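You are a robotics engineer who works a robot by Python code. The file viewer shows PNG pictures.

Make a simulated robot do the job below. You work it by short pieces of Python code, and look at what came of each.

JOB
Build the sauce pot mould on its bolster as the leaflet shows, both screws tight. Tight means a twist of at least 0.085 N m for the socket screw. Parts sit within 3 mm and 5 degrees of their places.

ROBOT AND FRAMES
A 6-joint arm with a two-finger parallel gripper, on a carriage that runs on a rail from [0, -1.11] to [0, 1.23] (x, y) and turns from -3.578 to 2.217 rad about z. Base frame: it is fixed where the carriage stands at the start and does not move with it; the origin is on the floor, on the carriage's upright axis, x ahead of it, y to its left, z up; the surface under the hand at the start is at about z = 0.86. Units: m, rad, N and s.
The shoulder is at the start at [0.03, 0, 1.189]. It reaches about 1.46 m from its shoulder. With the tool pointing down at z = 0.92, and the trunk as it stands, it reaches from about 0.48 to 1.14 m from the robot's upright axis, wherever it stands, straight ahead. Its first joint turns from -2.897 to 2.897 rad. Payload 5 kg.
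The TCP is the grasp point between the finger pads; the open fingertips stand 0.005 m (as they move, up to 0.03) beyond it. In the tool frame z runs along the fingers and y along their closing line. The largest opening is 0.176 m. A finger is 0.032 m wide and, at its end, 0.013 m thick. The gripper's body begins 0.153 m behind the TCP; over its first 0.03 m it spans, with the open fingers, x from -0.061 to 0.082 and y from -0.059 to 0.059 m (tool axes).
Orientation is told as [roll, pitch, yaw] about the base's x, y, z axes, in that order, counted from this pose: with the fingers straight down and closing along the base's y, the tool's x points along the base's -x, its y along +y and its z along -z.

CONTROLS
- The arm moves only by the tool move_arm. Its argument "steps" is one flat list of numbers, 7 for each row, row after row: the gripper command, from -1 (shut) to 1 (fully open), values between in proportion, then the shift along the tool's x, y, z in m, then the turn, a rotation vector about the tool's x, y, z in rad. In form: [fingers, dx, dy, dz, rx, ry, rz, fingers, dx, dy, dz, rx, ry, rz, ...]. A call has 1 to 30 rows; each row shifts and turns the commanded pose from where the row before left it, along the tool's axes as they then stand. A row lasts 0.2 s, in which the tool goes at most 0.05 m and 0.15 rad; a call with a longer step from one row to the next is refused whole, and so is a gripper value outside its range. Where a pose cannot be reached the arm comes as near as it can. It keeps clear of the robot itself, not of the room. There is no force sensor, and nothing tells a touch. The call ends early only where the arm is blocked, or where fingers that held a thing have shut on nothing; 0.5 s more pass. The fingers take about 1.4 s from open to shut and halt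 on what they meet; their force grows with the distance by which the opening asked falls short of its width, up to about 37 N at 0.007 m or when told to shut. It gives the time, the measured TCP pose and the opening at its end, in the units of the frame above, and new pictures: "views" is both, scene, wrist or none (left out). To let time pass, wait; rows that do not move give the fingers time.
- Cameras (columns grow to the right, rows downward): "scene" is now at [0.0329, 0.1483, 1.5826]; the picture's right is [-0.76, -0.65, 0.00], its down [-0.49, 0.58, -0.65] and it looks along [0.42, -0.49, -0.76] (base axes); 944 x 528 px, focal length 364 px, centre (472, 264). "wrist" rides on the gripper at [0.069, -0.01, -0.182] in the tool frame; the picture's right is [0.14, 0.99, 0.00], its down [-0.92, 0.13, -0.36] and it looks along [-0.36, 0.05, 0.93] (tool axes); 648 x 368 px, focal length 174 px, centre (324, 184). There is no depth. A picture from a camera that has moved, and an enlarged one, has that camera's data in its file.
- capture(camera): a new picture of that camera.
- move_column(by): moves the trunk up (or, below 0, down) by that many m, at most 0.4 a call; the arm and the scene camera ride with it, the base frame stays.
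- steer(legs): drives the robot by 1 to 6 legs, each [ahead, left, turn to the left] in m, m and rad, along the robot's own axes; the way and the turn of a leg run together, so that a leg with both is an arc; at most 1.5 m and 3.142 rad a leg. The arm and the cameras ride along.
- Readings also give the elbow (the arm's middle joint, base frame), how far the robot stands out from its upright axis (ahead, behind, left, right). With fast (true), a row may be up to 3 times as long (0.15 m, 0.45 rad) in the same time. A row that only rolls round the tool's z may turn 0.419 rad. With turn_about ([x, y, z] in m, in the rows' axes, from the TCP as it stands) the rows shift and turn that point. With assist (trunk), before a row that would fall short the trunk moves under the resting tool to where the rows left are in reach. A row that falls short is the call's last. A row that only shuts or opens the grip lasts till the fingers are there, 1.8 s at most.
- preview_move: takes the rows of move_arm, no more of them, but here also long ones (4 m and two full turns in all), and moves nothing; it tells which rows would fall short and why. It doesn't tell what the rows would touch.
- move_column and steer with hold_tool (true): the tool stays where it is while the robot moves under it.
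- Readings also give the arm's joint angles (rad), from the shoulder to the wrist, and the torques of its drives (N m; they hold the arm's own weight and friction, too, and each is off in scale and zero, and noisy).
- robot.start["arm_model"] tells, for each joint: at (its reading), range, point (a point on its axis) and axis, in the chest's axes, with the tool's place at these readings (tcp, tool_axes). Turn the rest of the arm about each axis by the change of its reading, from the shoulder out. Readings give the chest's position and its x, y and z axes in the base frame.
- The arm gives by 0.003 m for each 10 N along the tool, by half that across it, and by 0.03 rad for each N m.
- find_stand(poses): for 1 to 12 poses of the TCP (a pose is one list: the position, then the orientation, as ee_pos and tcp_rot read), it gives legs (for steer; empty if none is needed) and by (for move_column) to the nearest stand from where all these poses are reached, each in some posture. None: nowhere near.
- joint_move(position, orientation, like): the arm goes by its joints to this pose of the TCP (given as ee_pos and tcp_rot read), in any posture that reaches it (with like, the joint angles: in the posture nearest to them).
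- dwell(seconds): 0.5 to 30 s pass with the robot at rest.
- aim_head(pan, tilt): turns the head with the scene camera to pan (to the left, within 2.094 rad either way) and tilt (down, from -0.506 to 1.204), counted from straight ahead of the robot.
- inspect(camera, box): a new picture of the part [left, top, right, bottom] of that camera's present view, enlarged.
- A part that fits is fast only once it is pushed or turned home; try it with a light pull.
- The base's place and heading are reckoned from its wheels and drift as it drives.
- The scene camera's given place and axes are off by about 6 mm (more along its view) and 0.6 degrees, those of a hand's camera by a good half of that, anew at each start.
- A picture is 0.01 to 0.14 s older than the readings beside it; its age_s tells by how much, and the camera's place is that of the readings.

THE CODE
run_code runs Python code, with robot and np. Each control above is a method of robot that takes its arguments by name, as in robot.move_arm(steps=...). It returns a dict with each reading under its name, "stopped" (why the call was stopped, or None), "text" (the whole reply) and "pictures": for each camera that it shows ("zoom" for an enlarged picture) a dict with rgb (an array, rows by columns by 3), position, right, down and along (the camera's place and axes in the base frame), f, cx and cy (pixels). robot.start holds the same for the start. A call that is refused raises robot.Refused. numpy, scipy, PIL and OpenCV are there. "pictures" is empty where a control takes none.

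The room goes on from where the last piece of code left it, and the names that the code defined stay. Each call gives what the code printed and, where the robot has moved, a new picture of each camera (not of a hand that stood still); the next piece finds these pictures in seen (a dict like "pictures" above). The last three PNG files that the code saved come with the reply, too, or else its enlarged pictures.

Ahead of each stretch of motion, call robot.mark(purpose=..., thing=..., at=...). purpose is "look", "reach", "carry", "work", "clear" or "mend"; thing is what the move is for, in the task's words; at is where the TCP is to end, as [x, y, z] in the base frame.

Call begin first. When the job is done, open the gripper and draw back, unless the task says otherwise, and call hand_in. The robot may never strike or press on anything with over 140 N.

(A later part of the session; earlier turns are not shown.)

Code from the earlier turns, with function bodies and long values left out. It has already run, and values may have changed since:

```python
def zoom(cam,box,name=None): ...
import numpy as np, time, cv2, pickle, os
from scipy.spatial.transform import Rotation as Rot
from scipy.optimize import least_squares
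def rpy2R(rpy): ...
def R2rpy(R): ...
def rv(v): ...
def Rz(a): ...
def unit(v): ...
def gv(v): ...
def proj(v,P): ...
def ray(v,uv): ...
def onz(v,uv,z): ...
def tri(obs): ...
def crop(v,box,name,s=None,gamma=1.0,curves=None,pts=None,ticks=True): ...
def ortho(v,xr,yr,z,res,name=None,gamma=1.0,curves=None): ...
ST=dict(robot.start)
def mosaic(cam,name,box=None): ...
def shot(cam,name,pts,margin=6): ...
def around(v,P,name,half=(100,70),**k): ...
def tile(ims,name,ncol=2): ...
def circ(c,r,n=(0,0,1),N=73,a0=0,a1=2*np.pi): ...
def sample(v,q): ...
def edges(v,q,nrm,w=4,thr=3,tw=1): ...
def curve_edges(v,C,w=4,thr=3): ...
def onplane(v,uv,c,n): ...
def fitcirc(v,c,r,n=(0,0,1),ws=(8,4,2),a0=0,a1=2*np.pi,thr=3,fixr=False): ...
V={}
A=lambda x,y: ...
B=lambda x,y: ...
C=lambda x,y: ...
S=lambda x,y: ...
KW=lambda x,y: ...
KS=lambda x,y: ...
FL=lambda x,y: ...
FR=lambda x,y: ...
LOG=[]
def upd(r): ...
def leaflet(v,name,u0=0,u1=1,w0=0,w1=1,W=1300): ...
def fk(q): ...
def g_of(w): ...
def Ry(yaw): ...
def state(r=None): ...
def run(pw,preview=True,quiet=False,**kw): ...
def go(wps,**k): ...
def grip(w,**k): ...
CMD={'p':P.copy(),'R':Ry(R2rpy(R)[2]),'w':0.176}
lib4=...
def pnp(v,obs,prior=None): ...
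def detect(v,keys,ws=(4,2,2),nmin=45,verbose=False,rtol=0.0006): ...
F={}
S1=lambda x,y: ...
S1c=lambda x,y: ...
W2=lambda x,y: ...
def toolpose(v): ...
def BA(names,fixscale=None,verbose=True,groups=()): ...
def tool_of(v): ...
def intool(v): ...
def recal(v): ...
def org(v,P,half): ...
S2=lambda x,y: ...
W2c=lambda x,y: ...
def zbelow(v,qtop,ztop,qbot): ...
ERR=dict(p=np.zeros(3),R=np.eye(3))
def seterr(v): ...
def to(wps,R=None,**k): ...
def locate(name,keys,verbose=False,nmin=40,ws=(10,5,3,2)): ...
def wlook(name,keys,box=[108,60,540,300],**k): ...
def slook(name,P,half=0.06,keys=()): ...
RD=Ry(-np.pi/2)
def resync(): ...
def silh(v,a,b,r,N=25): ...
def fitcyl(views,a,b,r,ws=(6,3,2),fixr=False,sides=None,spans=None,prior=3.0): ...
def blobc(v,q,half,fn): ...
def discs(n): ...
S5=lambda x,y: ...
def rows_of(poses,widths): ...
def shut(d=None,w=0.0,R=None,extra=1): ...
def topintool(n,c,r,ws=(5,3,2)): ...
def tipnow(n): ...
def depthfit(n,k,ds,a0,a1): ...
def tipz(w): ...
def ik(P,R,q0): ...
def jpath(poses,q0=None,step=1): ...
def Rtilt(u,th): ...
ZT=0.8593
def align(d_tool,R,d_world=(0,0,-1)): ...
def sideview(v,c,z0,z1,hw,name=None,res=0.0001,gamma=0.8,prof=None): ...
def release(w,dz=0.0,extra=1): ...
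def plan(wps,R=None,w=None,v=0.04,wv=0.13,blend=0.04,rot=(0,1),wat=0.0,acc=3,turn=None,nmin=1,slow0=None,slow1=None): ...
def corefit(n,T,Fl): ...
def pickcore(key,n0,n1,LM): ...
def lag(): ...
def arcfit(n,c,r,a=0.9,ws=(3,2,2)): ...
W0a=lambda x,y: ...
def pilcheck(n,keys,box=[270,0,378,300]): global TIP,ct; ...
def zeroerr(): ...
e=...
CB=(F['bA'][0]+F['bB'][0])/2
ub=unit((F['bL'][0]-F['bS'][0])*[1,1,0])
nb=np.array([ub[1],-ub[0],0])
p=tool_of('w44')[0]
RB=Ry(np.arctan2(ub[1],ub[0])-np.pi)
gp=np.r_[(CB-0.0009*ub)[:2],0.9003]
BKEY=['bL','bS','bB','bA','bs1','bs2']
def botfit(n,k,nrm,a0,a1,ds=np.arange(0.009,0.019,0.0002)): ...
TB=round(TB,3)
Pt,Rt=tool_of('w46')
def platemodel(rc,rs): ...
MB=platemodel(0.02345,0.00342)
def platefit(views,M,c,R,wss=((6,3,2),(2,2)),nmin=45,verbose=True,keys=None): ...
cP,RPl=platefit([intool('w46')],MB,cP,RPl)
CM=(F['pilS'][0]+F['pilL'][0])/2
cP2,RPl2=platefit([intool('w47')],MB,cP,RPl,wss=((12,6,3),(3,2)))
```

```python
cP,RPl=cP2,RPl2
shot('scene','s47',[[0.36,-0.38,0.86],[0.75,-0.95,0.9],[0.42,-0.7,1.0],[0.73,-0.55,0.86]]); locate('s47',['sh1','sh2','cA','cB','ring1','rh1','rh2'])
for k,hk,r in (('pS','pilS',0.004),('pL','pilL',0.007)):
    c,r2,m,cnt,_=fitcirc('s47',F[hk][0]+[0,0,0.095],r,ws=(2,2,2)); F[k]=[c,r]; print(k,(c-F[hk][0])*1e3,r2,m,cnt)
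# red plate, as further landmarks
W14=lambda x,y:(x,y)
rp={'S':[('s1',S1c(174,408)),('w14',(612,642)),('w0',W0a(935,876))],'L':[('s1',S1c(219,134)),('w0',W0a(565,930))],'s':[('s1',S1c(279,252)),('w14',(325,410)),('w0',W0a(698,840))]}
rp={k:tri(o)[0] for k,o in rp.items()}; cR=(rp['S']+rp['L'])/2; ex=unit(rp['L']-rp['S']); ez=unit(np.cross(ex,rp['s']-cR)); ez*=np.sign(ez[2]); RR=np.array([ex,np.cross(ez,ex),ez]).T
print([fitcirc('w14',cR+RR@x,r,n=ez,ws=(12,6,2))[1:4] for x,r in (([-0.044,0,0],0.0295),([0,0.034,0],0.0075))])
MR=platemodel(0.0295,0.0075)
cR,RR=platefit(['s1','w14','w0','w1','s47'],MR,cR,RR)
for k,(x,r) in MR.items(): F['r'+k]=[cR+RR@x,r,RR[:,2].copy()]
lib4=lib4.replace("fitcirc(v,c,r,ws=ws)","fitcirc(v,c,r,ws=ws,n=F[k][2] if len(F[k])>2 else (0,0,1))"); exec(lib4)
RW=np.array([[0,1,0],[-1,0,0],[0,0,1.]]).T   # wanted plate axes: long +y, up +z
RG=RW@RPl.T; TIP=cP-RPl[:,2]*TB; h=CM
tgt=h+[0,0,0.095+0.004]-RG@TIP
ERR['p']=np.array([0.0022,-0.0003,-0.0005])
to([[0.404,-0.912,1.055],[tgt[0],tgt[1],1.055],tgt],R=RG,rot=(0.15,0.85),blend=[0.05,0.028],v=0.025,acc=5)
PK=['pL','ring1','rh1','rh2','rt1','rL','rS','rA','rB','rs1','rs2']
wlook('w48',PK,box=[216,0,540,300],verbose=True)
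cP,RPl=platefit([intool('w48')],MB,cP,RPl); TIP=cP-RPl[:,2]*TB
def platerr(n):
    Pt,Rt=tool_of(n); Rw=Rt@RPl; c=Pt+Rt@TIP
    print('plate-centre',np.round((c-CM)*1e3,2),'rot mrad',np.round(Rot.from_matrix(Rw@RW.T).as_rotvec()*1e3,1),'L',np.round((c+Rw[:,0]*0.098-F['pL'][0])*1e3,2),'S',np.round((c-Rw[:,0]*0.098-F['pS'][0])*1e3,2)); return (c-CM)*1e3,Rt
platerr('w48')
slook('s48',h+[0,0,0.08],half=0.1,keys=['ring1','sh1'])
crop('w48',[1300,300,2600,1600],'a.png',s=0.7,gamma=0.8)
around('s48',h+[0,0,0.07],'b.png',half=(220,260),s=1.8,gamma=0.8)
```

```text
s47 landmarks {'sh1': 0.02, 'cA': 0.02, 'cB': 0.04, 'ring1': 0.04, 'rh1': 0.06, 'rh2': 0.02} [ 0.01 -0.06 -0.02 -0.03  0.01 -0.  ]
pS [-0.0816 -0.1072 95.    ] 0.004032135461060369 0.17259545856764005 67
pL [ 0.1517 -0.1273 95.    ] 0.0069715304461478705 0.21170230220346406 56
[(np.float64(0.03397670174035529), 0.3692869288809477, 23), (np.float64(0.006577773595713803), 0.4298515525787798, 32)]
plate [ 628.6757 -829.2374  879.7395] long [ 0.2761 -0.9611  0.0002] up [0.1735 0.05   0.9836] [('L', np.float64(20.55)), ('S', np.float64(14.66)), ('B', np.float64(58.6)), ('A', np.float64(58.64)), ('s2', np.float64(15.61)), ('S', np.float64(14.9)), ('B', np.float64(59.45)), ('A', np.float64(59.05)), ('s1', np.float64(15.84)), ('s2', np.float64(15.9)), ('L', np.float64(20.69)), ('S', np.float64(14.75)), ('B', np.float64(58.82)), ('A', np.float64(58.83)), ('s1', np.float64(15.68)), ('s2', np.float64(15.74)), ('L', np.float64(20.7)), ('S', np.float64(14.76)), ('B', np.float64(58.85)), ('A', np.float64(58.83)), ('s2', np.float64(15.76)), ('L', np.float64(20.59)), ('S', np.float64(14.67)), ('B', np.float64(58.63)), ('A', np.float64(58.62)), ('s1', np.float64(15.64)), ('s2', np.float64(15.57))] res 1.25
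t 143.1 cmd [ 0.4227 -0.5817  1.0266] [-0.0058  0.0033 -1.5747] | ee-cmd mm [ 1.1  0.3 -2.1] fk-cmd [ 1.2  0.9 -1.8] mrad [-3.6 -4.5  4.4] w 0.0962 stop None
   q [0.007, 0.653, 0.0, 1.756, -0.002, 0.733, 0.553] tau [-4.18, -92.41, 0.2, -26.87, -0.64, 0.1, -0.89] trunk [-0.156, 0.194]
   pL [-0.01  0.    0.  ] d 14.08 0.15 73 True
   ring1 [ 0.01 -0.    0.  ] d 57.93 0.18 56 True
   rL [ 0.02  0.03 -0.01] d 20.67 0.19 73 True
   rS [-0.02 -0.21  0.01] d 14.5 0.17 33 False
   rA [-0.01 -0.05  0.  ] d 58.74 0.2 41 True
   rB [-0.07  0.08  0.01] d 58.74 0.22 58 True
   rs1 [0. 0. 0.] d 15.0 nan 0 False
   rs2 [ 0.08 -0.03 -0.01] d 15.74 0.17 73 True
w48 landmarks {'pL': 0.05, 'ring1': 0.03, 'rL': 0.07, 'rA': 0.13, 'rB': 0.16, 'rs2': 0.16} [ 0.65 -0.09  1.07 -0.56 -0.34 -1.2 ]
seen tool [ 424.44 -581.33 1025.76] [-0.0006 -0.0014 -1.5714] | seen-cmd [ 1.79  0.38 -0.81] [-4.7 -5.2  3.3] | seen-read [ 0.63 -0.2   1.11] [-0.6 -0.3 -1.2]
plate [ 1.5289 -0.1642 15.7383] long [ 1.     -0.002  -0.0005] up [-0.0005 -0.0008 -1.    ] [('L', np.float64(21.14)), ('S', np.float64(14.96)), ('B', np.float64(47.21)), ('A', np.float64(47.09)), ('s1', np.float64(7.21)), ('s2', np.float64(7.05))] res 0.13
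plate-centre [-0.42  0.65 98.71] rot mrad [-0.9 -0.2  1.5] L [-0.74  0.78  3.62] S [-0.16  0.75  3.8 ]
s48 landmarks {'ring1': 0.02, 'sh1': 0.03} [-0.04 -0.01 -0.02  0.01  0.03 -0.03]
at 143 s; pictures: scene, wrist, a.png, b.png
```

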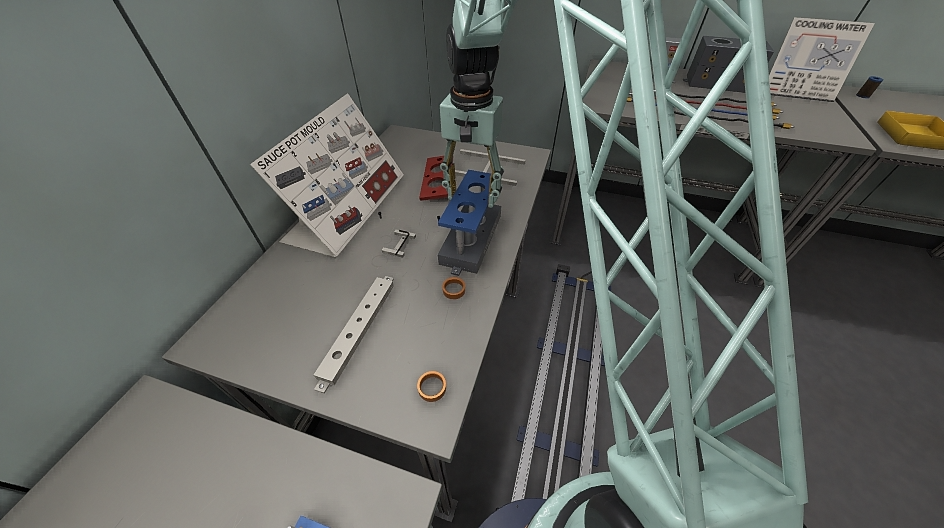

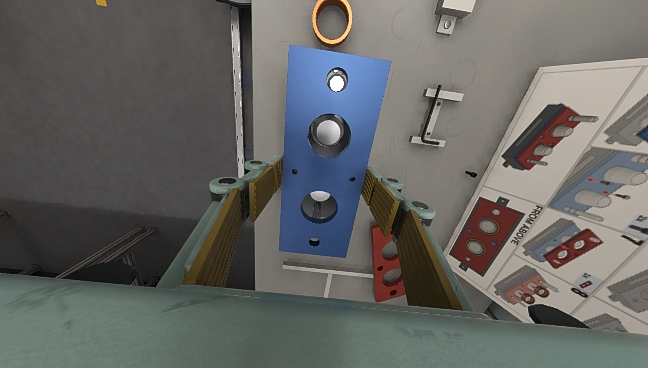

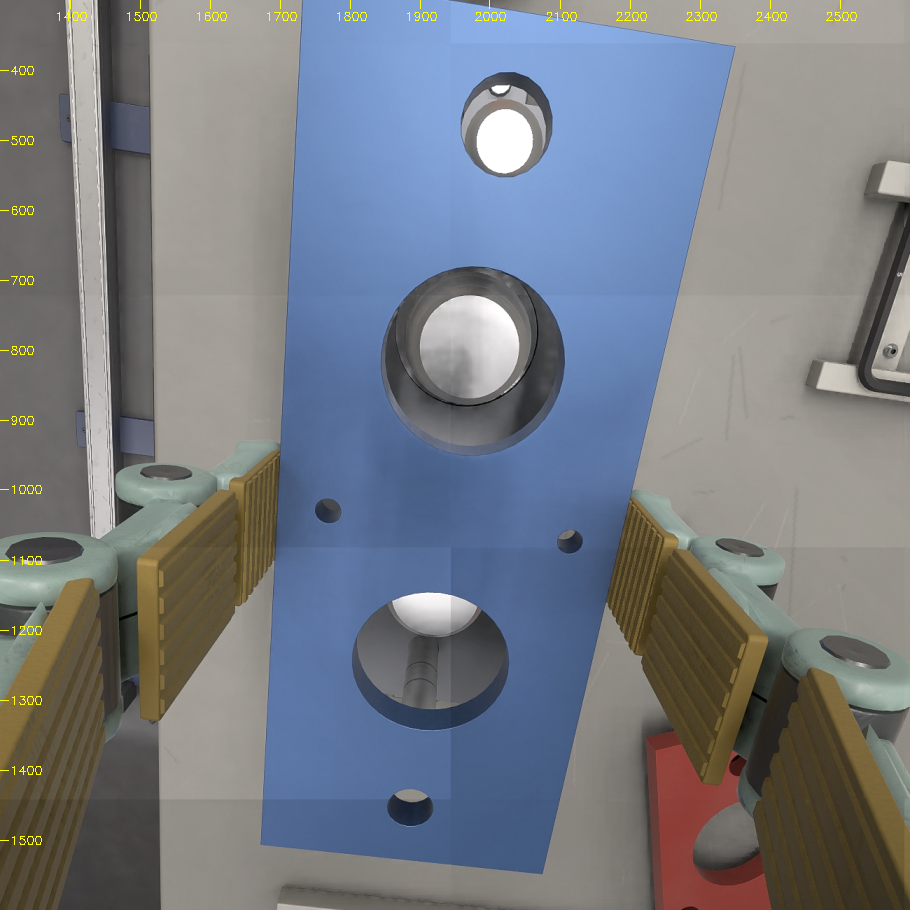

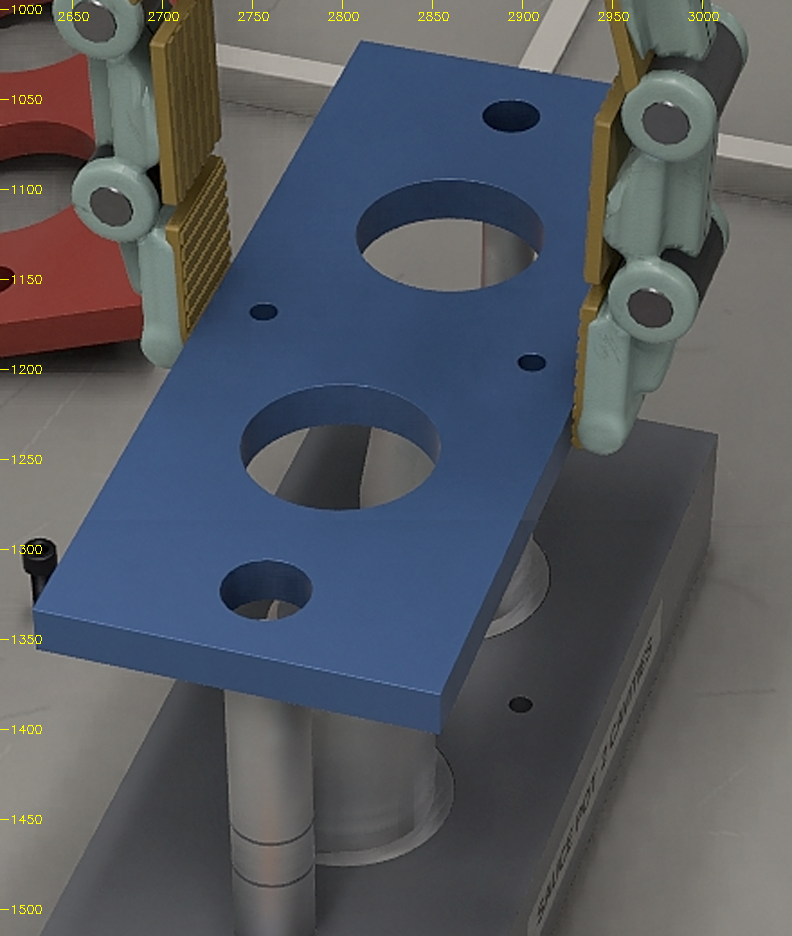

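```python
def platestep(n,z,v,keys,gain=1.0,box=[270,0,486,300],M=None):
    global cP,RPl,TIP,e,Rt
    p=CMD['p']-np.r_[e[:2],0]*1e-3*gain; dz=z-e[2]*1e-3
    go([p+[0,0,-0.003],p+[0,0,dz]],v=v,acc=2,blend=0.002)
    wlook(n,keys,box=box); cP,RPl=platefit([intool(n)],M or MB,cP,RPl); TIP=cP-RPl[:,2]*TB
    e,Rt=platerr(n)
e,Rt=platerr('w48'); PK=['pL','pS','cA','cB','ring1','rL','rA','rB','rs2']
platestep('w49',0.076,0.005,PK)
assert e[2]<79
platestep('w50',0.033,0.009,PK)
assert e[2]<36
crop('w50',[1600,300,2300,1600],'a.png',s=0.6,gamma=0.8)
```

```text
plate-centre [-0.42  0.65 98.71] rot mrad [-0.9 -0.2  1.5] L [-0.74  0.78  3.62] S [-0.16  0.75  3.8 ]
t 144.9 cmd [ 0.4231 -0.5824  1.0039] [-0.0058  0.0033 -1.5747] | ee-cmd mm [ 1.2  1.  -0.4] fk-cmd [ 1.4  0.1 -1.2] mrad [-6.5 -5.5  3.3] w 0.0962 stop None
   q [0.007, 0.677, 0.0, 1.766, -0.003, 0.696, 0.555] tau [-4.05, -93.18, 0.65, -26.63, -0.59, 0.04, -0.99] trunk [-0.156, 0.194]
w49 landmarks {'pL': 0.48, 'pS': 0.12, 'cA': 0.21, 'cB': 0.33, 'ring1': 0.19, 'rL': 0.15, 'rA': 0.06, 'rB': 0.2, 'rs2': 0.14} [ 0.45  0.09  0.16  0.44 -0.12 -0.4 ]
seen tool [ 424.83 -581.66 1003.22] [-0.     -0.0024 -1.5714] | seen-cmd [ 1.75  0.69 -0.64] [-5.7 -5.7  3.3] | seen-read [0.44 0.16 0.14] [ 0.4 -0.1 -0.4]
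plate [ 1.5365 -0.1617 15.7891] long [ 1.     -0.0016  0.0003] up [ 0.0003  0.0043 -1.    ] [('L', np.float64(21.18)), ('S', np.float64(15.21)), ('B', np.float64(47.24)), ('A', np.float64(47.07)), ('s1', np.float64(7.19)), ('s2', np.float64(7.19))] res 0.17
plate-centre [-0.08  0.28 76.12] rot mrad [-2.8  4.3  0.9] L [ -0.36   0.41 -19.15] S [  0.13   0.38 -18.61]
t 146.7 cmd [ 0.4232 -0.5826  0.9607] [-0.0058  0.0033 -1.5747] | ee-cmd mm [ 2.6  1.4 -1.3] fk-cmd [ 3.2  0.3 -0.9] mrad [-5.6 -5.1  3.4] w 0.0962 stop None
   q [0.005, 0.726, 0.0, 1.78, -0.003, 0.634, 0.557] tau [-4.24, -96.68, 0.79, -25.28, -0.57, 0.09, -0.96] trunk [-0.156, 0.194]
w50 landmarks {'pL': 0.25, 'pS': 4.02, 'cA': 0.62, 'cB': 0.32, 'rs2': 0.35} [-0.82 -0.94 -0.35  2.33 -2.66 -1.65]
seen tool [ 425.63 -582.28  959.16] [ 0.0019  0.0001 -1.5726] | seen-cmd [ 2.48  0.35 -1.58] [-3.2 -7.7  2.1] | seen-read [-0.46 -0.54 -0.48] [ 2.3 -2.7 -1.6]
plate [ 1.5124 -0.1545 15.8498] long [ 1.     -0.0016  0.0016] up [ 0.0016  0.0023 -1.    ] [('B', np.float64(47.14)), ('A', np.float64(47.06)), ('s1', np.float64(7.14)), ('s2', np.float64(7.09))] res 0.1
plate-centre [ 0.81 -0.31 32.  ] rot mrad [-1.5  0.4 -0.2] L [  0.64  -0.17 -63.15] S [  0.9   -0.2  -62.85]
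at 147 s; pictures: scene, wrist, a.png
```

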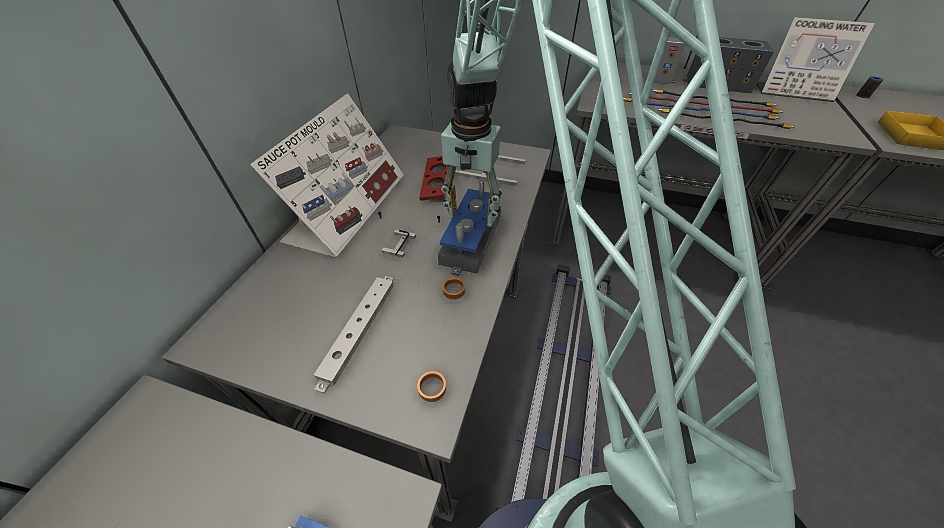

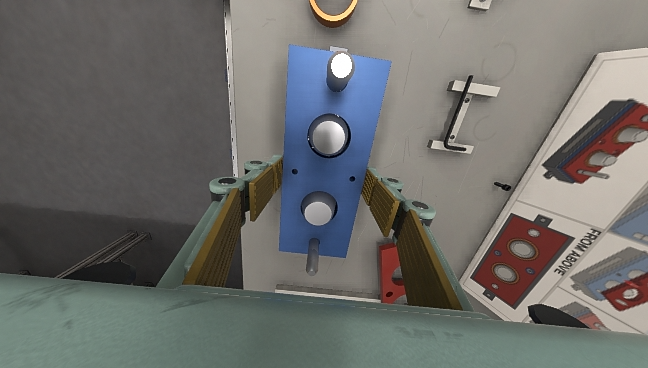

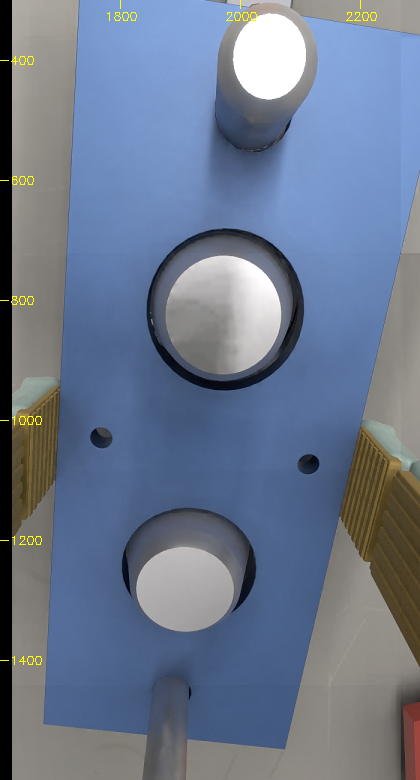

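```python
PK=['cA','cB','pL','ring1','rL','rA','rB','rs2']
platestep('w51',0.004,0.007,PK,gain=0.9)
assert e[2]<7
platestep('w52',-0.003,0.003,PK,gain=0.8)
slook('s52',h+[0,0,0.03],half=0.1,keys=['ring1','cA','cB','rS'])
crop('w52',[1600,300,2300,1600],'a.png',s=0.6,gamma=0.8)
around('s52',h+[0,0,0.03],'b.png',half=(220,260),s=1.8,gamma=0.8)
```

```text
t 148.3 cmd [ 0.4224 -0.5824  0.9327] [-0.0058  0.0033 -1.5747] | ee-cmd mm [ 1.2  1.1 -0.8] fk-cmd [ 1.7  0.  -0.4] mrad [-3.8 -8.1  1.5] w 0.0962 stop None
   q [0.009, 0.757, 0.0, 1.791, 0.003, 0.592, 0.55] tau [-2.59, -97.45, 1.02, -22.82, -1.32, 0.36, -1.0] trunk [-0.156, 0.194]
w51 landmarks {'cA': 0.36, 'cB': 2.82, 'pL': 0.33} [ 1.2  -0.21  0.32 -0.93  4.01 -2.16]
seen tool [ 424.19 -582.22  932.46] [-0.0018 -0.0013 -1.575 ] | seen-cmd [ 1.76  0.14 -0.29] [-4.6 -4.  -0.3] | seen-read [ 0.34 -0.39  0.35] [-0.9  4.  -2.2]
plate [ 1.4861 -0.141  15.8858] long [ 1.     -0.0019  0.0016] up [ 0.0016  0.0024 -1.    ] [('s1', np.float64(7.1)), ('s2', np.float64(7.07))] res 0.0
plate-centre [-0.72 -0.31  5.26] rot mrad [-2.9  4.2 -2.4] L [ -0.67  -0.18 -90.03] S [ -0.84  -0.21 -89.45]
t 149.4 cmd [ 0.423  -0.5821  0.9245] [-0.0058  0.0033 -1.5747] | ee-cmd mm [1.2 0.9 2.4] fk-cmd [ 1.5 -1.3  2.1] mrad [-6.7 -9.2  2.3] w 0.0962 stop None
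   q [0.009, 0.764, 0.0, 1.792, 0.002, 0.581, 0.55] tau [-3.17, -88.66, 1.04, -20.89, 0.12, -0.16, -1.6] trunk [-0.156, 0.194]
w52 landmarks {'cA': 0.41, 'cB': 2.99, 'pL': 0.26} [ 0.62  0.46 -0.08 -0.86  2.77 -0.08]
seen tool [ 424.49 -582.01  926.69] [ 0.0002 -0.0038 -1.5724] | seen-cmd [1.49 0.1  2.21] [-7.1 -6.   2.3] | seen-read [ 0.12  0.3  -0.05] [-0.9  2.8 -0.1]
plate [ 1.5016 -0.1593 15.7469] long [ 1.     -0.002   0.0016] up [ 0.0016  0.0025 -1.    ] [('s1', np.float64(7.07)), ('s2', np.float64(7.05))] res 0.0
plate-centre [-0.38 -0.16 -0.37] rot mrad [-5.4  2.3  0.4] L [ -0.61  -0.03 -95.91] S [ -0.23  -0.05 -94.84]
s52 landmarks {'ring1': 0.22, 'cA': 0.24, 'cB': 0.4, 'rS': 0.18} [ 0.11 -0.05 -0.14  0.02 -0.    0.05]
at 149 s; pictures: scene, wrist, a.png, b.png
```

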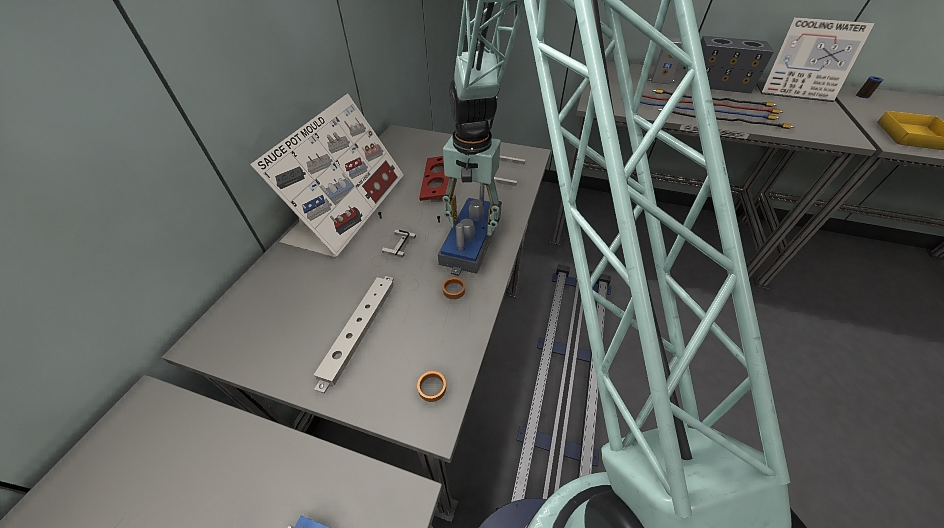

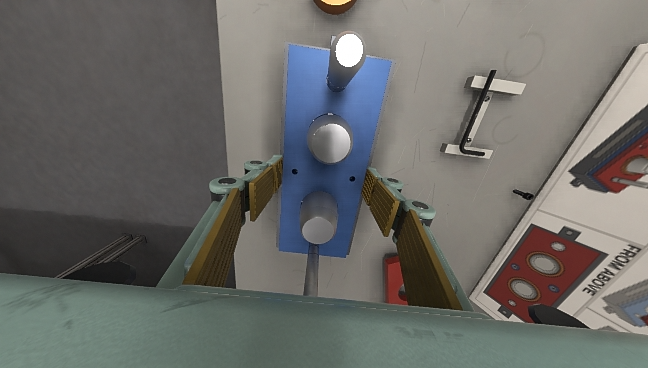

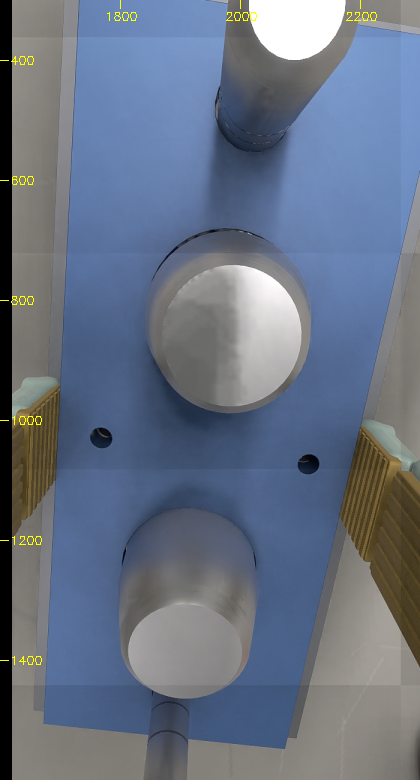

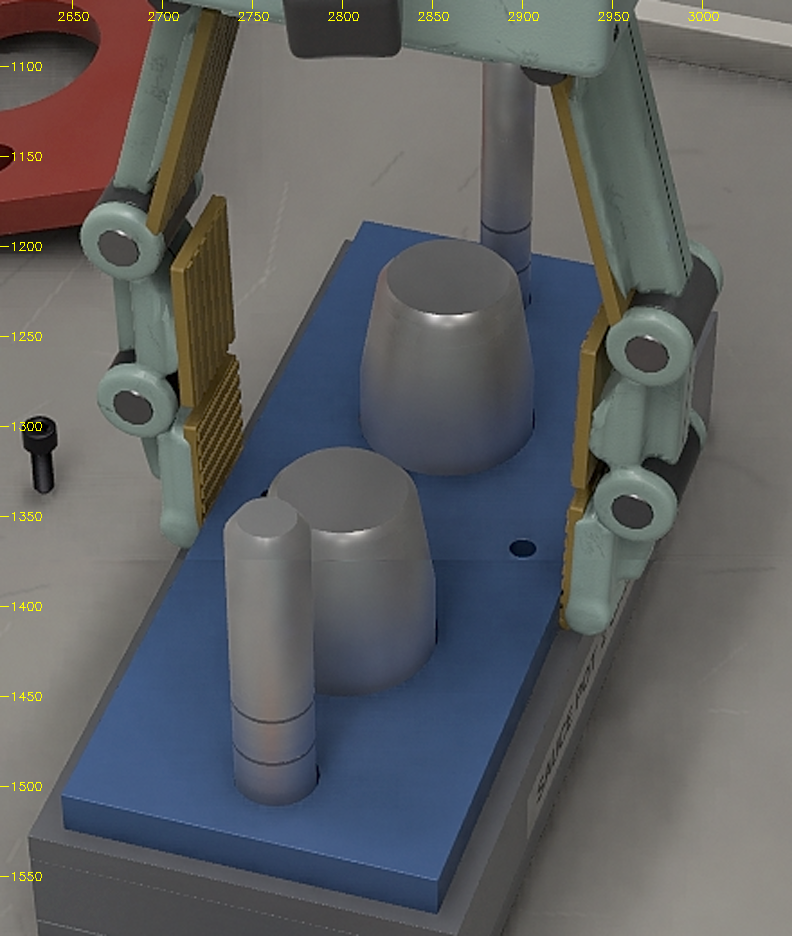

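```python
def linefit(n,A_,B_,w=4):
    Cv=np.array(A_)+np.linspace(0,1,30)[:,None]*(np.array(B_)-np.array(A_)); e_,ok=curve_edges(n,Cv,w,2); P=onz(n,e_[ok],A_[2]); return np.median(P,0),ok.sum()
def offs(n):
    for ya,yb in ((0.03,0.06),(0.08,0.11),(-0.115,-0.08)):
        o=[(linefit(n,CM+[s*hw,ya,z],CM+[s*hw,yb,z])[0][0]-CM[0])*1e3 for hw,z in ((0.055,0),(0.048,0.012)) for s in (-1,1)]
        print(ya,np.round(o,2),'dx',round((o[2]+o[3]-o[0]-o[1])/2,2))
offs('w52')
n='w52'; o=[(linefit(n,CM+[-0.04,y,z],CM+[-0.02,y,z])[0][1]-CM[1])*1e3 for y,z in ((0.125,0),(0.120,0.012))]; print(o)
recal(V['s52']); print(fitcirc('s52',F['sh1'][0]+[0,0,0.012],0.0034,ws=(2,2))[0]-F['sh1'][0])
SC={}
for k,ob in (('A',[('w14',(1182,710)),('s1',S1c(212,616))]),('B',[('w14',(410+(930-750)/3,1380+267/3)),('s5',S5(296,165))])):
    P,e_=tri(ob); print(k,P*1e3,e_)
    vs=['w14','w15','s5']
    print('  shank',fitcyl(['w14','s5','s47'],np.r_[P[:2],ZT+0.003],np.r_[P[:2],ZT+0.014],0.003,ws=(3,2)))
    print('  head',fitcyl(['w14','s5','s47'],P-[0,0,0.0015],P-[0,0,0.007],0.0055,ws=(3,2)))
    SC[k]=P
prof=[(0.003,0.001),(0.0055,0.020),(0.0055,0.029)]
tile([sideview('w14',SC['B'],0.853,0.897,0.011,res=0.00005,gamma=0.5),sideview('w14',SC['A'],0.853,0.897,0.011,res=0.00005,gamma=0.5),sideview('w18',SC['A'],0.853,0.897,0.011,res=0.00005,gamma=0.5)],'a.png',3)
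tile([around('w52',F[k][0]+[0,0,0.012],None,half=(30,30),s=8,gamma=0.5) for k in ('sh1','sh2')],'b.png')
```

```text
0.03 [-54.7   54.77 -48.34  47.49] dx -0.46
0.08 [-54.67  54.82 -48.33  47.45] dx -0.52
-0.115 [-55.18  54.84 -48.35  47.6 ] dx -0.21
[np.float64(124.7356903008472), np.float64(119.78143944336384)]
[-0.0005  0.      0.012 ]
A [ 541.4262 -619.843   882.6739] [2.5824476476386116e-05, 2.5824476476506585e-05]
  shank (array([ 0.5416, -0.6202,  0.8623]), array([ 0.5416, -0.6202,  0.8733]), np.float64(0.0029463062605863356), 0.056965744678099735, [24, 25, 25, 25, 25, 25])
  head (array([ 0.5416, -0.6202,  0.8812]), array([ 0.5416, -0.6203,  0.8757]), np.float64(0.004826757963533883), 0.09631571087435843, [25, 25, 25, 25, 25, 25])
B [ 720.3935 -585.1797  880.4412] [4.247748386469786e-05, 4.2477483864794504e-05]
  shank (array([ 0.7197, -0.5838,  0.8623]), array([ 0.7198, -0.584 ,  0.8733]), np.float64(0.00295608043180922), 0.09576567739528992, [22, 23, 25, 25, 25, 25])
  head (array([ 0.7184, -0.5821,  0.8785]), array([ 0.7216, -0.5865,  0.8728]), np.float64(0.004751845876007652), 0.023669504013033558, [6, 0, 25, 25, 25, 25])
at 149 s; pictures: a.png, b.png
```

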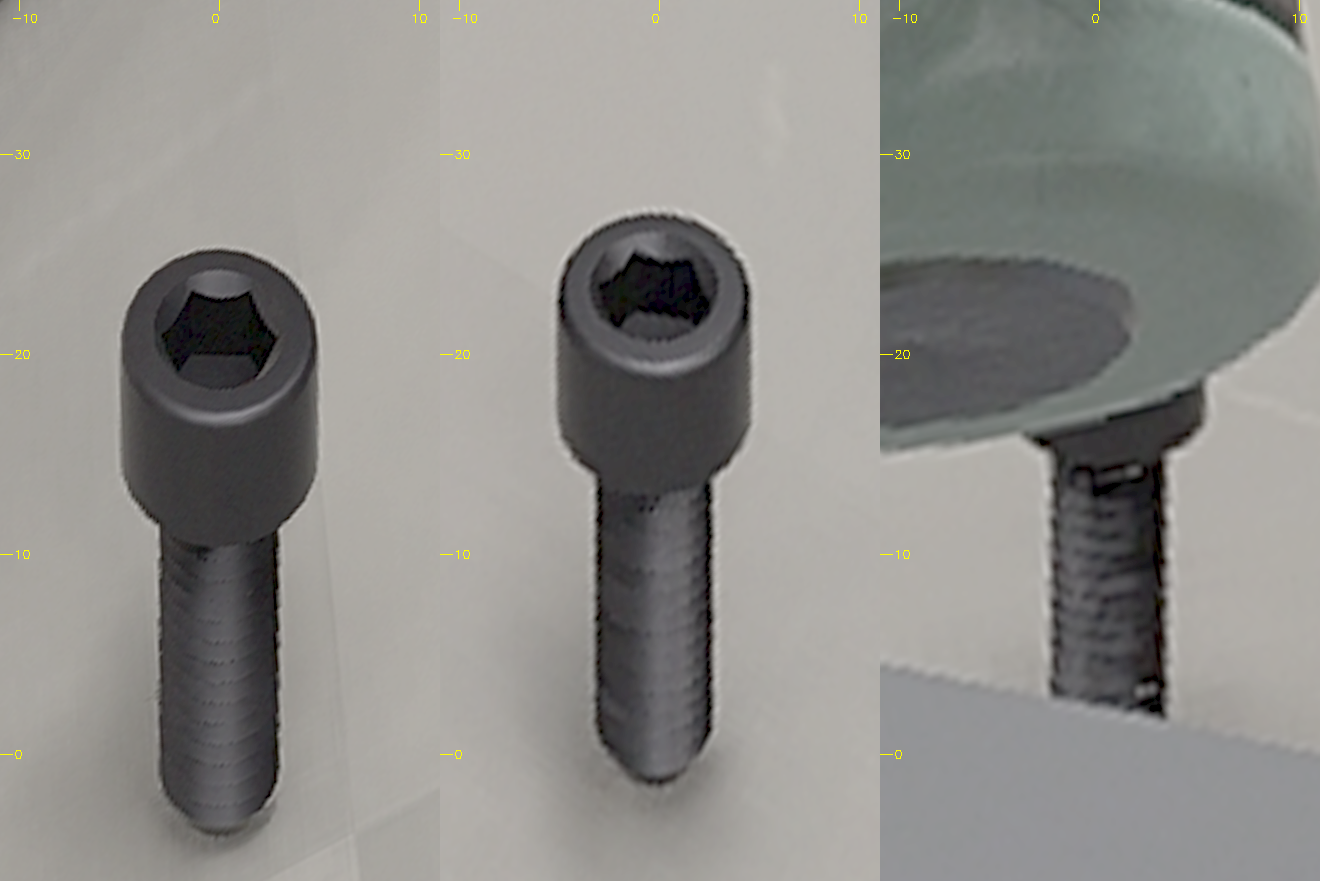

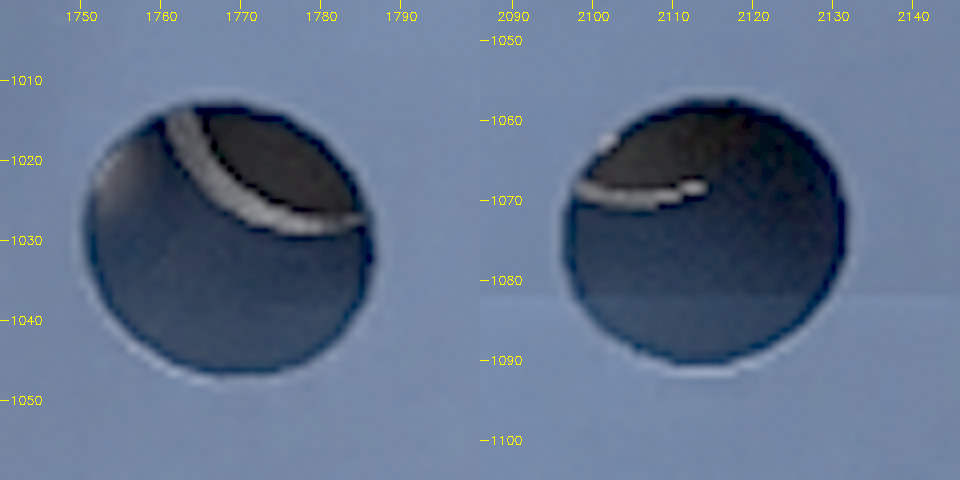

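```python
go(CMD['p']+[0.0007,0.0002,0.0025],v=0.003,acc=1)
wlook('w53',['cA','rs2','rB','rS','ring1'],box=[270,0,486,300]); offs('w53')
slook('s53',h+[0,0,0.03],half=0.1,keys=['ring1','rS','rB']); print(fitcirc('s53',F['sh1'][0]+[0,0,0.012],0.0034,ws=(2,2))[0]-F['sh1'][0])
tile([around('w53',F[k][0]+[0,0,0.012],None,half=(30,30),s=8,gamma=0.5) for k in ('sh1','sh2')],'b.png')
print(np.mean([l['joint torques'][6] for l in LOG if 'joint torques' in l][:50]),np.std([l['joint torques'][6] for l in LOG if 'joint torques' in l][:50]))
```

```text
t 150.0 cmd [ 0.4237 -0.5819  0.927 ] [-0.0058  0.0033 -1.5747] | ee-cmd mm [ 1.   0.8 -0.1] fk-cmd [ 1.5 -0.3 -0.4] mrad [-5.5 -7.2  4. ] w 0.0962 stop None
   q [0.007, 0.764, 0.0, 1.792, 0.0, 0.583, 0.552] tau [-5.18, -93.43, 0.69, -21.75, -0.61, -0.13, -1.02] trunk [-0.156, 0.194]
w53 landmarks {'cA': 0.0} [-0.12 -0.18  0.13 -0.09  0.04 -0.03]
seen tool [ 424.82 -581.87  926.87] [ 0.0016 -0.0023 -1.5705] | seen-cmd [ 1.12  0.05 -0.12] [-5.5 -7.3  4.1] | seen-read [-0.13 -0.2   0.13] [-0.1  0.  -0. ]
0.03 [-54.8   54.85 -48.12  47.87] dx -0.15
0.08 [-54.91  54.81 -48.23  47.76] dx -0.19
-0.115 [-54.74  55.17 -47.81  48.11] dx -0.07
s53 landmarks {'ring1': 0.02, 'rS': 0.09, 'rB': 0.12} [ 0.06  0.04  0.    0.   -0.05  0.13]
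[-0.0001  0.0002  0.012 ]
-0.9571999999999998 0.07756390913304977
at 150 s; pictures: scene, wrist, b.png
```

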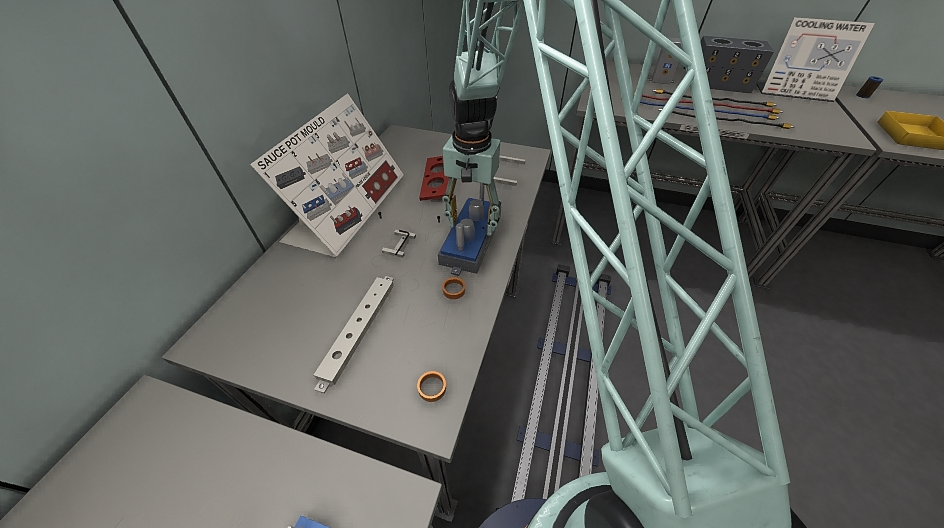

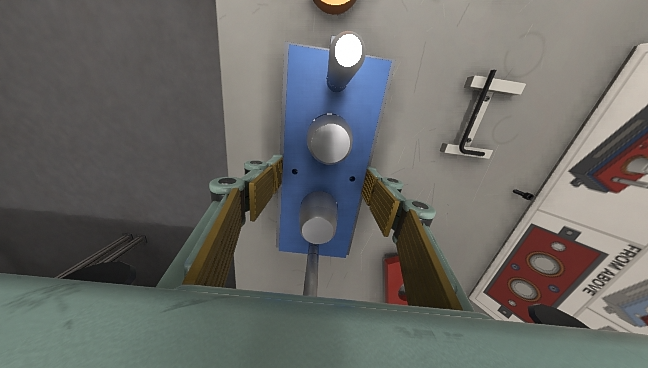

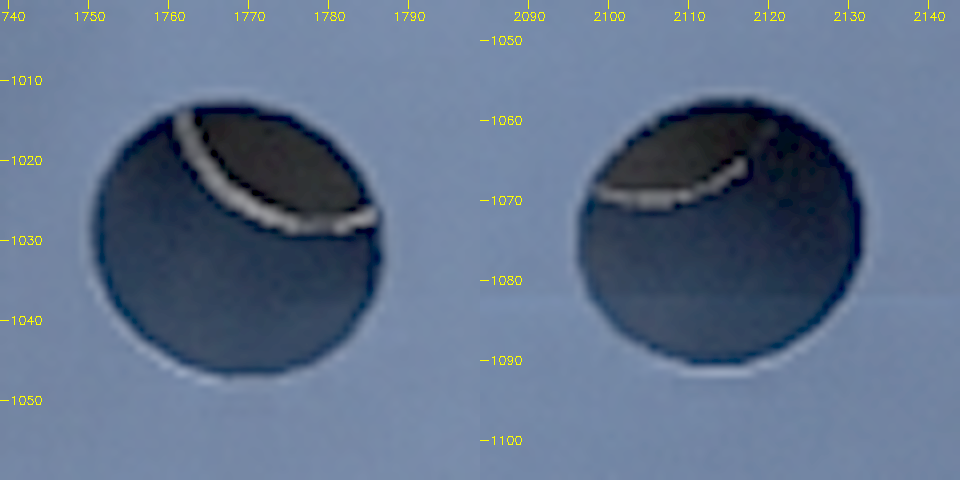

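```python
SC['A']=np.array([0.5416,-0.6202,0.8827]); SC['B']=np.array([0.7197,-0.5839,0.8827])
p=CMD['p'].copy()
robot.mark(purpose='clear',thing='blue plate',at=[p[0],p[1],1.01])
release(0.112)
def ctip(w): return tipz(w)+0.0018
c=SC['A']; GZ=ctip(0.008)-0.0060; gp=c+[0,0,GZ]; print(GZ)
robot.mark(purpose='reach',thing='first socket screw',at=gp.tolist())
ERR['p']=np.array([0.0015,0.0,-0.0003]); ERR['R']=rv([-0.004,-0.006,0.004])
to([[p[0],p[1],1.025],[gp[0],gp[1],1.025],gp+[0,0,0.014]],R=RD,w=0.022,wat=0.27,v=0.028,blend=[0.04,0.05],acc=4)
mosaic('wrist','w54',[0,0,648,300])
shot('scene','s54',[[0.36,-0.38,0.86],[0.75,-0.95,0.9],[0.42,-0.7,1.0],[0.73,-0.55,0.86]]); locate('s54',['ring1','rh1','rh2','rL','rA','rB','rS'])
RED=['rL','rS','rA','rB','rs1','rs2']
locate('w54',RED+['ring1','rh1','rh2'],verbose=True); seterr('w54')
crop('w54',[1780,880,2120,1200],'a.png',s=2.5,gamma=0.6)
around('s54',CM+[0.03,0,0.03],'b.png',half=(280,260),s=1.8,gamma=0.8)
```

```text
t 150.7 cmd [ 0.4237 -0.5819  0.927 ] [-0.0058  0.0033 -1.5747] | ee-cmd mm [ 1.7 -1.   0. ] fk-cmd [ 1.8 -0.1 -0.4] mrad [-4.9 -8.1  4.3] w 0.1117 stop None
   q [0.007, 0.764, 0.0, 1.792, 0.002, 0.583, 0.55] tau [-4.23, -90.33, 0.77, -21.79, -0.64, 0.11, -0.94] trunk [-0.156, 0.194]
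0.021930845736509177
t 154.1 cmd [ 0.5401 -0.6202  0.9189] [-0.006   0.004  -1.5748] | ee-cmd mm [ 2.   0.2 -0.3] fk-cmd [ 1.7 -0.1 -1.1] mrad [-3.7 -4.1  4.6] w 0.0224 stop None
   q [-0.084, 0.878, 0.0, 1.527, -0.002, 0.738, 0.644] tau [-4.54, -102.17, 0.7, -24.67, -0.73, 0.03, -0.93] trunk [-0.156, 0.194]
s54 landmarks {'ring1': 0.19, 'rh1': 0.1, 'rh2': 0.07, 'rS': 0.55} [ 0.08  0.1   0.05  0.04 -0.05 -0.31]
   rS [ 0.01 -0.01 -0.  ] d 14.75 0.11 44 True
   rA [-0.06  0.02  0.01] d 58.79 0.2 49 True
   rs1 [47.82 23.83 -9.65] d 124.75 0.45 9 False
   rs2 [ 0.05 -0.02 -0.01] d 15.79 0.21 61 True
w54 landmarks {'rS': 0.03, 'rA': 0.19, 'rs2': 0.17} [-0.29  0.45  0.19  0.18 -0.06 -0.64]
seen tool [ 541.64 -619.69  918.4 ] [-0.0021  0.0007 -1.5714] | seen-cmd [ 1.54  0.51 -0.53] [-3.3 -3.9  3.4] | seen-read [-0.32  0.48  0.17] [ 0.2 -0.1 -0.6]
at 154 s; pictures: scene, wrist, a.png, b.png
```

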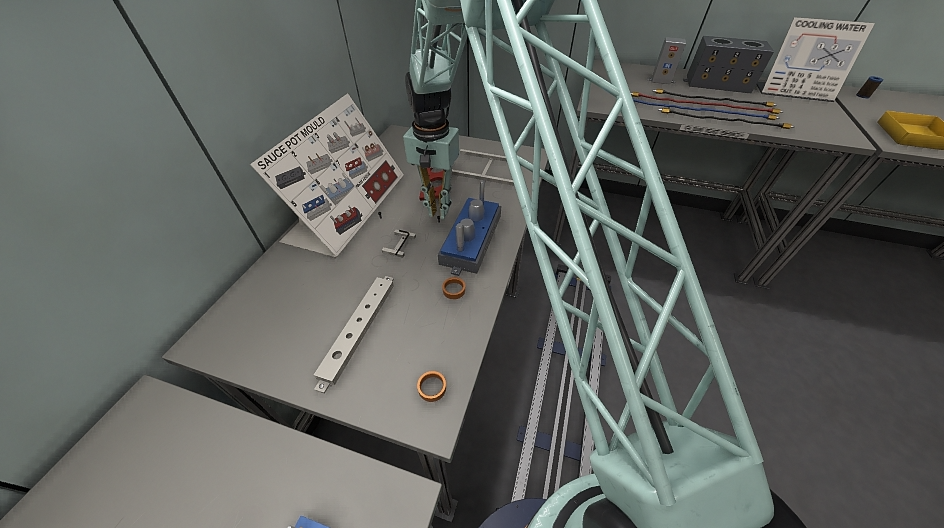

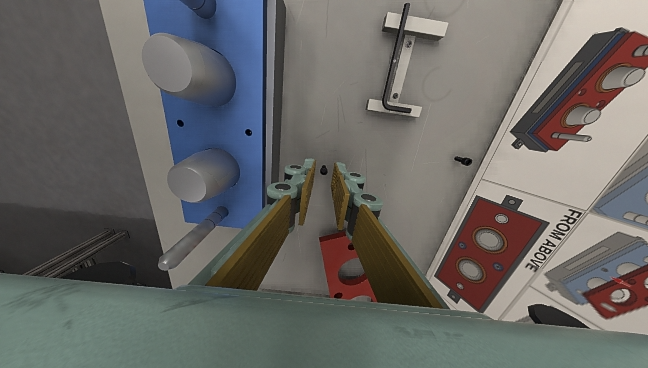

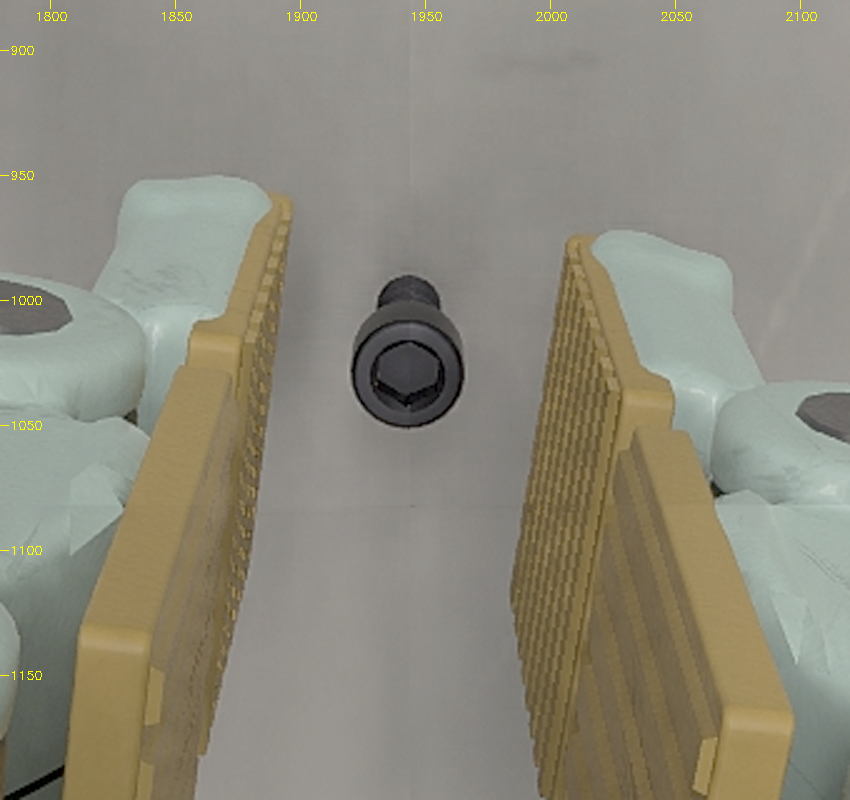

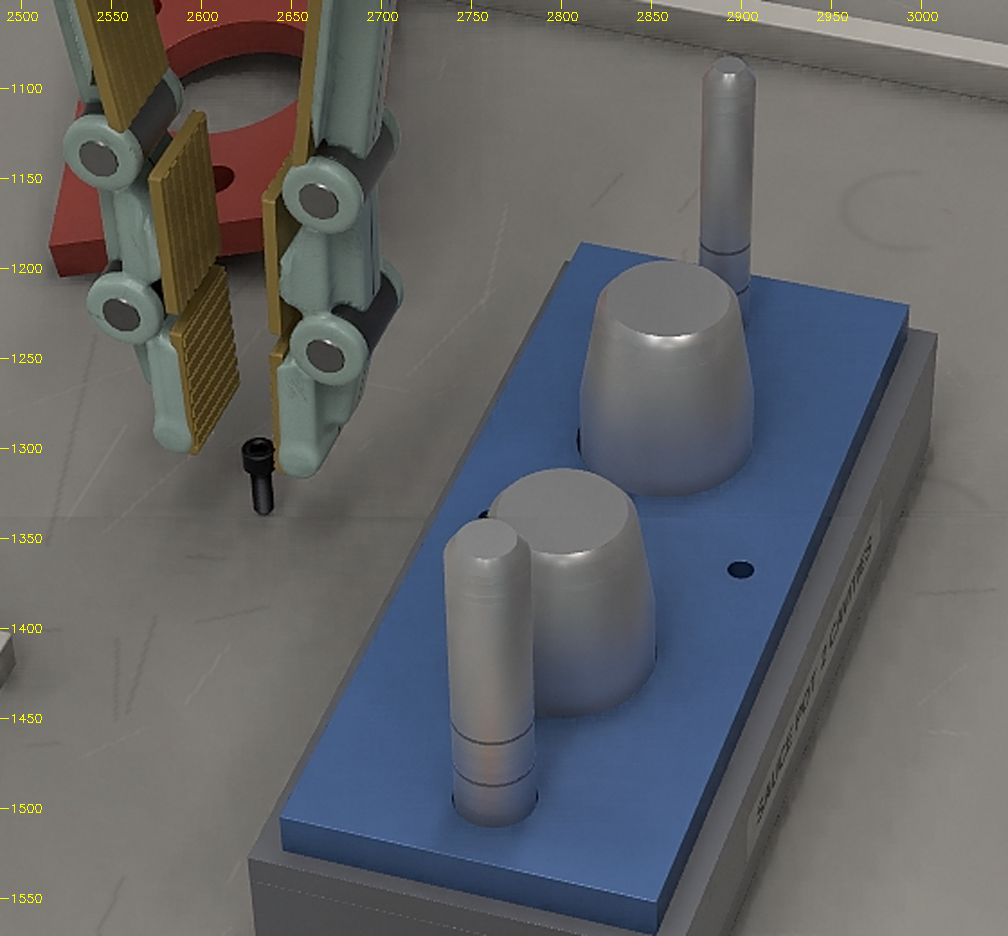

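```python
def retops(sn,keys=('cA','cB','pS','pL')):
    for k in keys:
        c,r2,m,cnt,_=fitcirc(sn,F[k][0],F[k][1],ws=(3,2,2)); print(k,np.round((c-F[k][0])*1e3,2),round(r2*2e3,2),cnt); F[k][0]=c
recal(V['s54']); locate('s54',['ring1','rh1','rh2'])
F['h1']=[F['sh1'][0]+[0,0,0.012],0.00345]; F['h2']=[F['sh2'][0]+[0,0,0.012],0.00345]
retops('s54',('cA','cB','pS','pL','h1')); F['h2'][0]=F['h1'][0]+[0.068,0,0]
locate('w54',RED+['cA','cB','pS','h1','h2'],ws=(4,3,2)); seterr('w54')
def headfit(n,c,ws=(5,3,2)):
    vt=intool(n); c2,r2,m,k,_=fitcirc(vt,c+[0,0,0.0005],0.00488,a0=np.pi-1.5,a1=np.pi+1.5,ws=ws); print('head in tool',np.round((c2-[0,0,0.0005])*1e3,2),round(r2*2e3,2),round(m,2),k); return c2-[0,0,0.0005]
Pt,Rt=tool_of('w54'); print(Rt.T@(SC['A']-Pt)*1e3); ch=headfit('w54',Rt.T@(SC['A']-Pt))
c=Pt+Rt@ch
to(c-Rt@[0,0,GZ],v=0.005,acc=2,w=0.017)
SK=RED+['cA','cB','pS','h1','h2']
wlook('w55',SK,box=[140,0,356,300]); Pt,Rt=tool_of('w55'); ch=headfit('w55',Rt.T@(c-Pt))
crop('w55',[1830,920,2060,1160],'a.png',s=3,gamma=0.6)
```

```text
s54 landmarks {'ring1': 0.05, 'rh1': 0.02, 'rh2': 0.03} [ 0.02 -0.01 -0.02  0.01 -0.01 -0.  ]
cA [-0.16 -0.1   0.  ] 32.01 56
cB [ 0.01 -0.39  0.  ] 31.99 54
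pS [0.1  0.04 0.  ] 7.95 66
pL [-0.25  0.04  0.  ] 14.01 61
h1 [0.07 0.19 0.  ] 6.78 73
w54 landmarks {'rS': 0.12, 'rA': 0.25, 'rs2': 0.38, 'cA': 0.18, 'cB': 0.15, 'pS': 0.61, 'h1': 0.57, 'h2': 0.7} [-0.36  0.13  0.1   0.84 -0.66 -0.58]
seen tool [ 541.67 -619.89  918.27] [-0.0015  0.0013 -1.5714] | seen-cmd [ 1.57  0.31 -0.66] [-2.7 -4.5  3.4] | seen-read [-0.29  0.28  0.05] [ 0.8 -0.7 -0.6]
[-0.3571 -0.0177 35.57  ]
head in tool [-0.32  0.05 35.57] 9.68 0.06 73
t 155.5 cmd [ 0.5401 -0.6205  0.9053] [-0.006   0.004  -1.5748] | ee-cmd mm [2.4 0.3 1.4] fk-cmd [ 1.6  0.3 -0.4] mrad [-2.9 -3.6  4.6] w 0.0173 stop None
   q [-0.084, 0.892, 0.0, 1.529, -0.002, 0.723, 0.644] tau [-4.11, -101.54, 0.86, -24.31, -0.6, 0.2, -1.03] trunk [-0.156, 0.194]
w55 landmarks {'cA': 0.18, 'cB': 0.16, 'pS': 0.15, 'h1': 0.23, 'h2': 0.83} [-0.36 -0.27 -0.18  1.05 -1.12 -1.28]
seen tool [ 541.85 -620.28  905.54] [-0.0015  0.0018 -1.572 ] | seen-cmd [1.72 0.22 0.25] [-2.2 -4.5  2.8] | seen-read [-0.25 -0.09 -0.24] [ 1.1 -1.1 -1.3]
head in tool [ 0.11 -0.17 22.84] 9.71 0.06 73
at 155 s; pictures: scene, wrist, a.png
```

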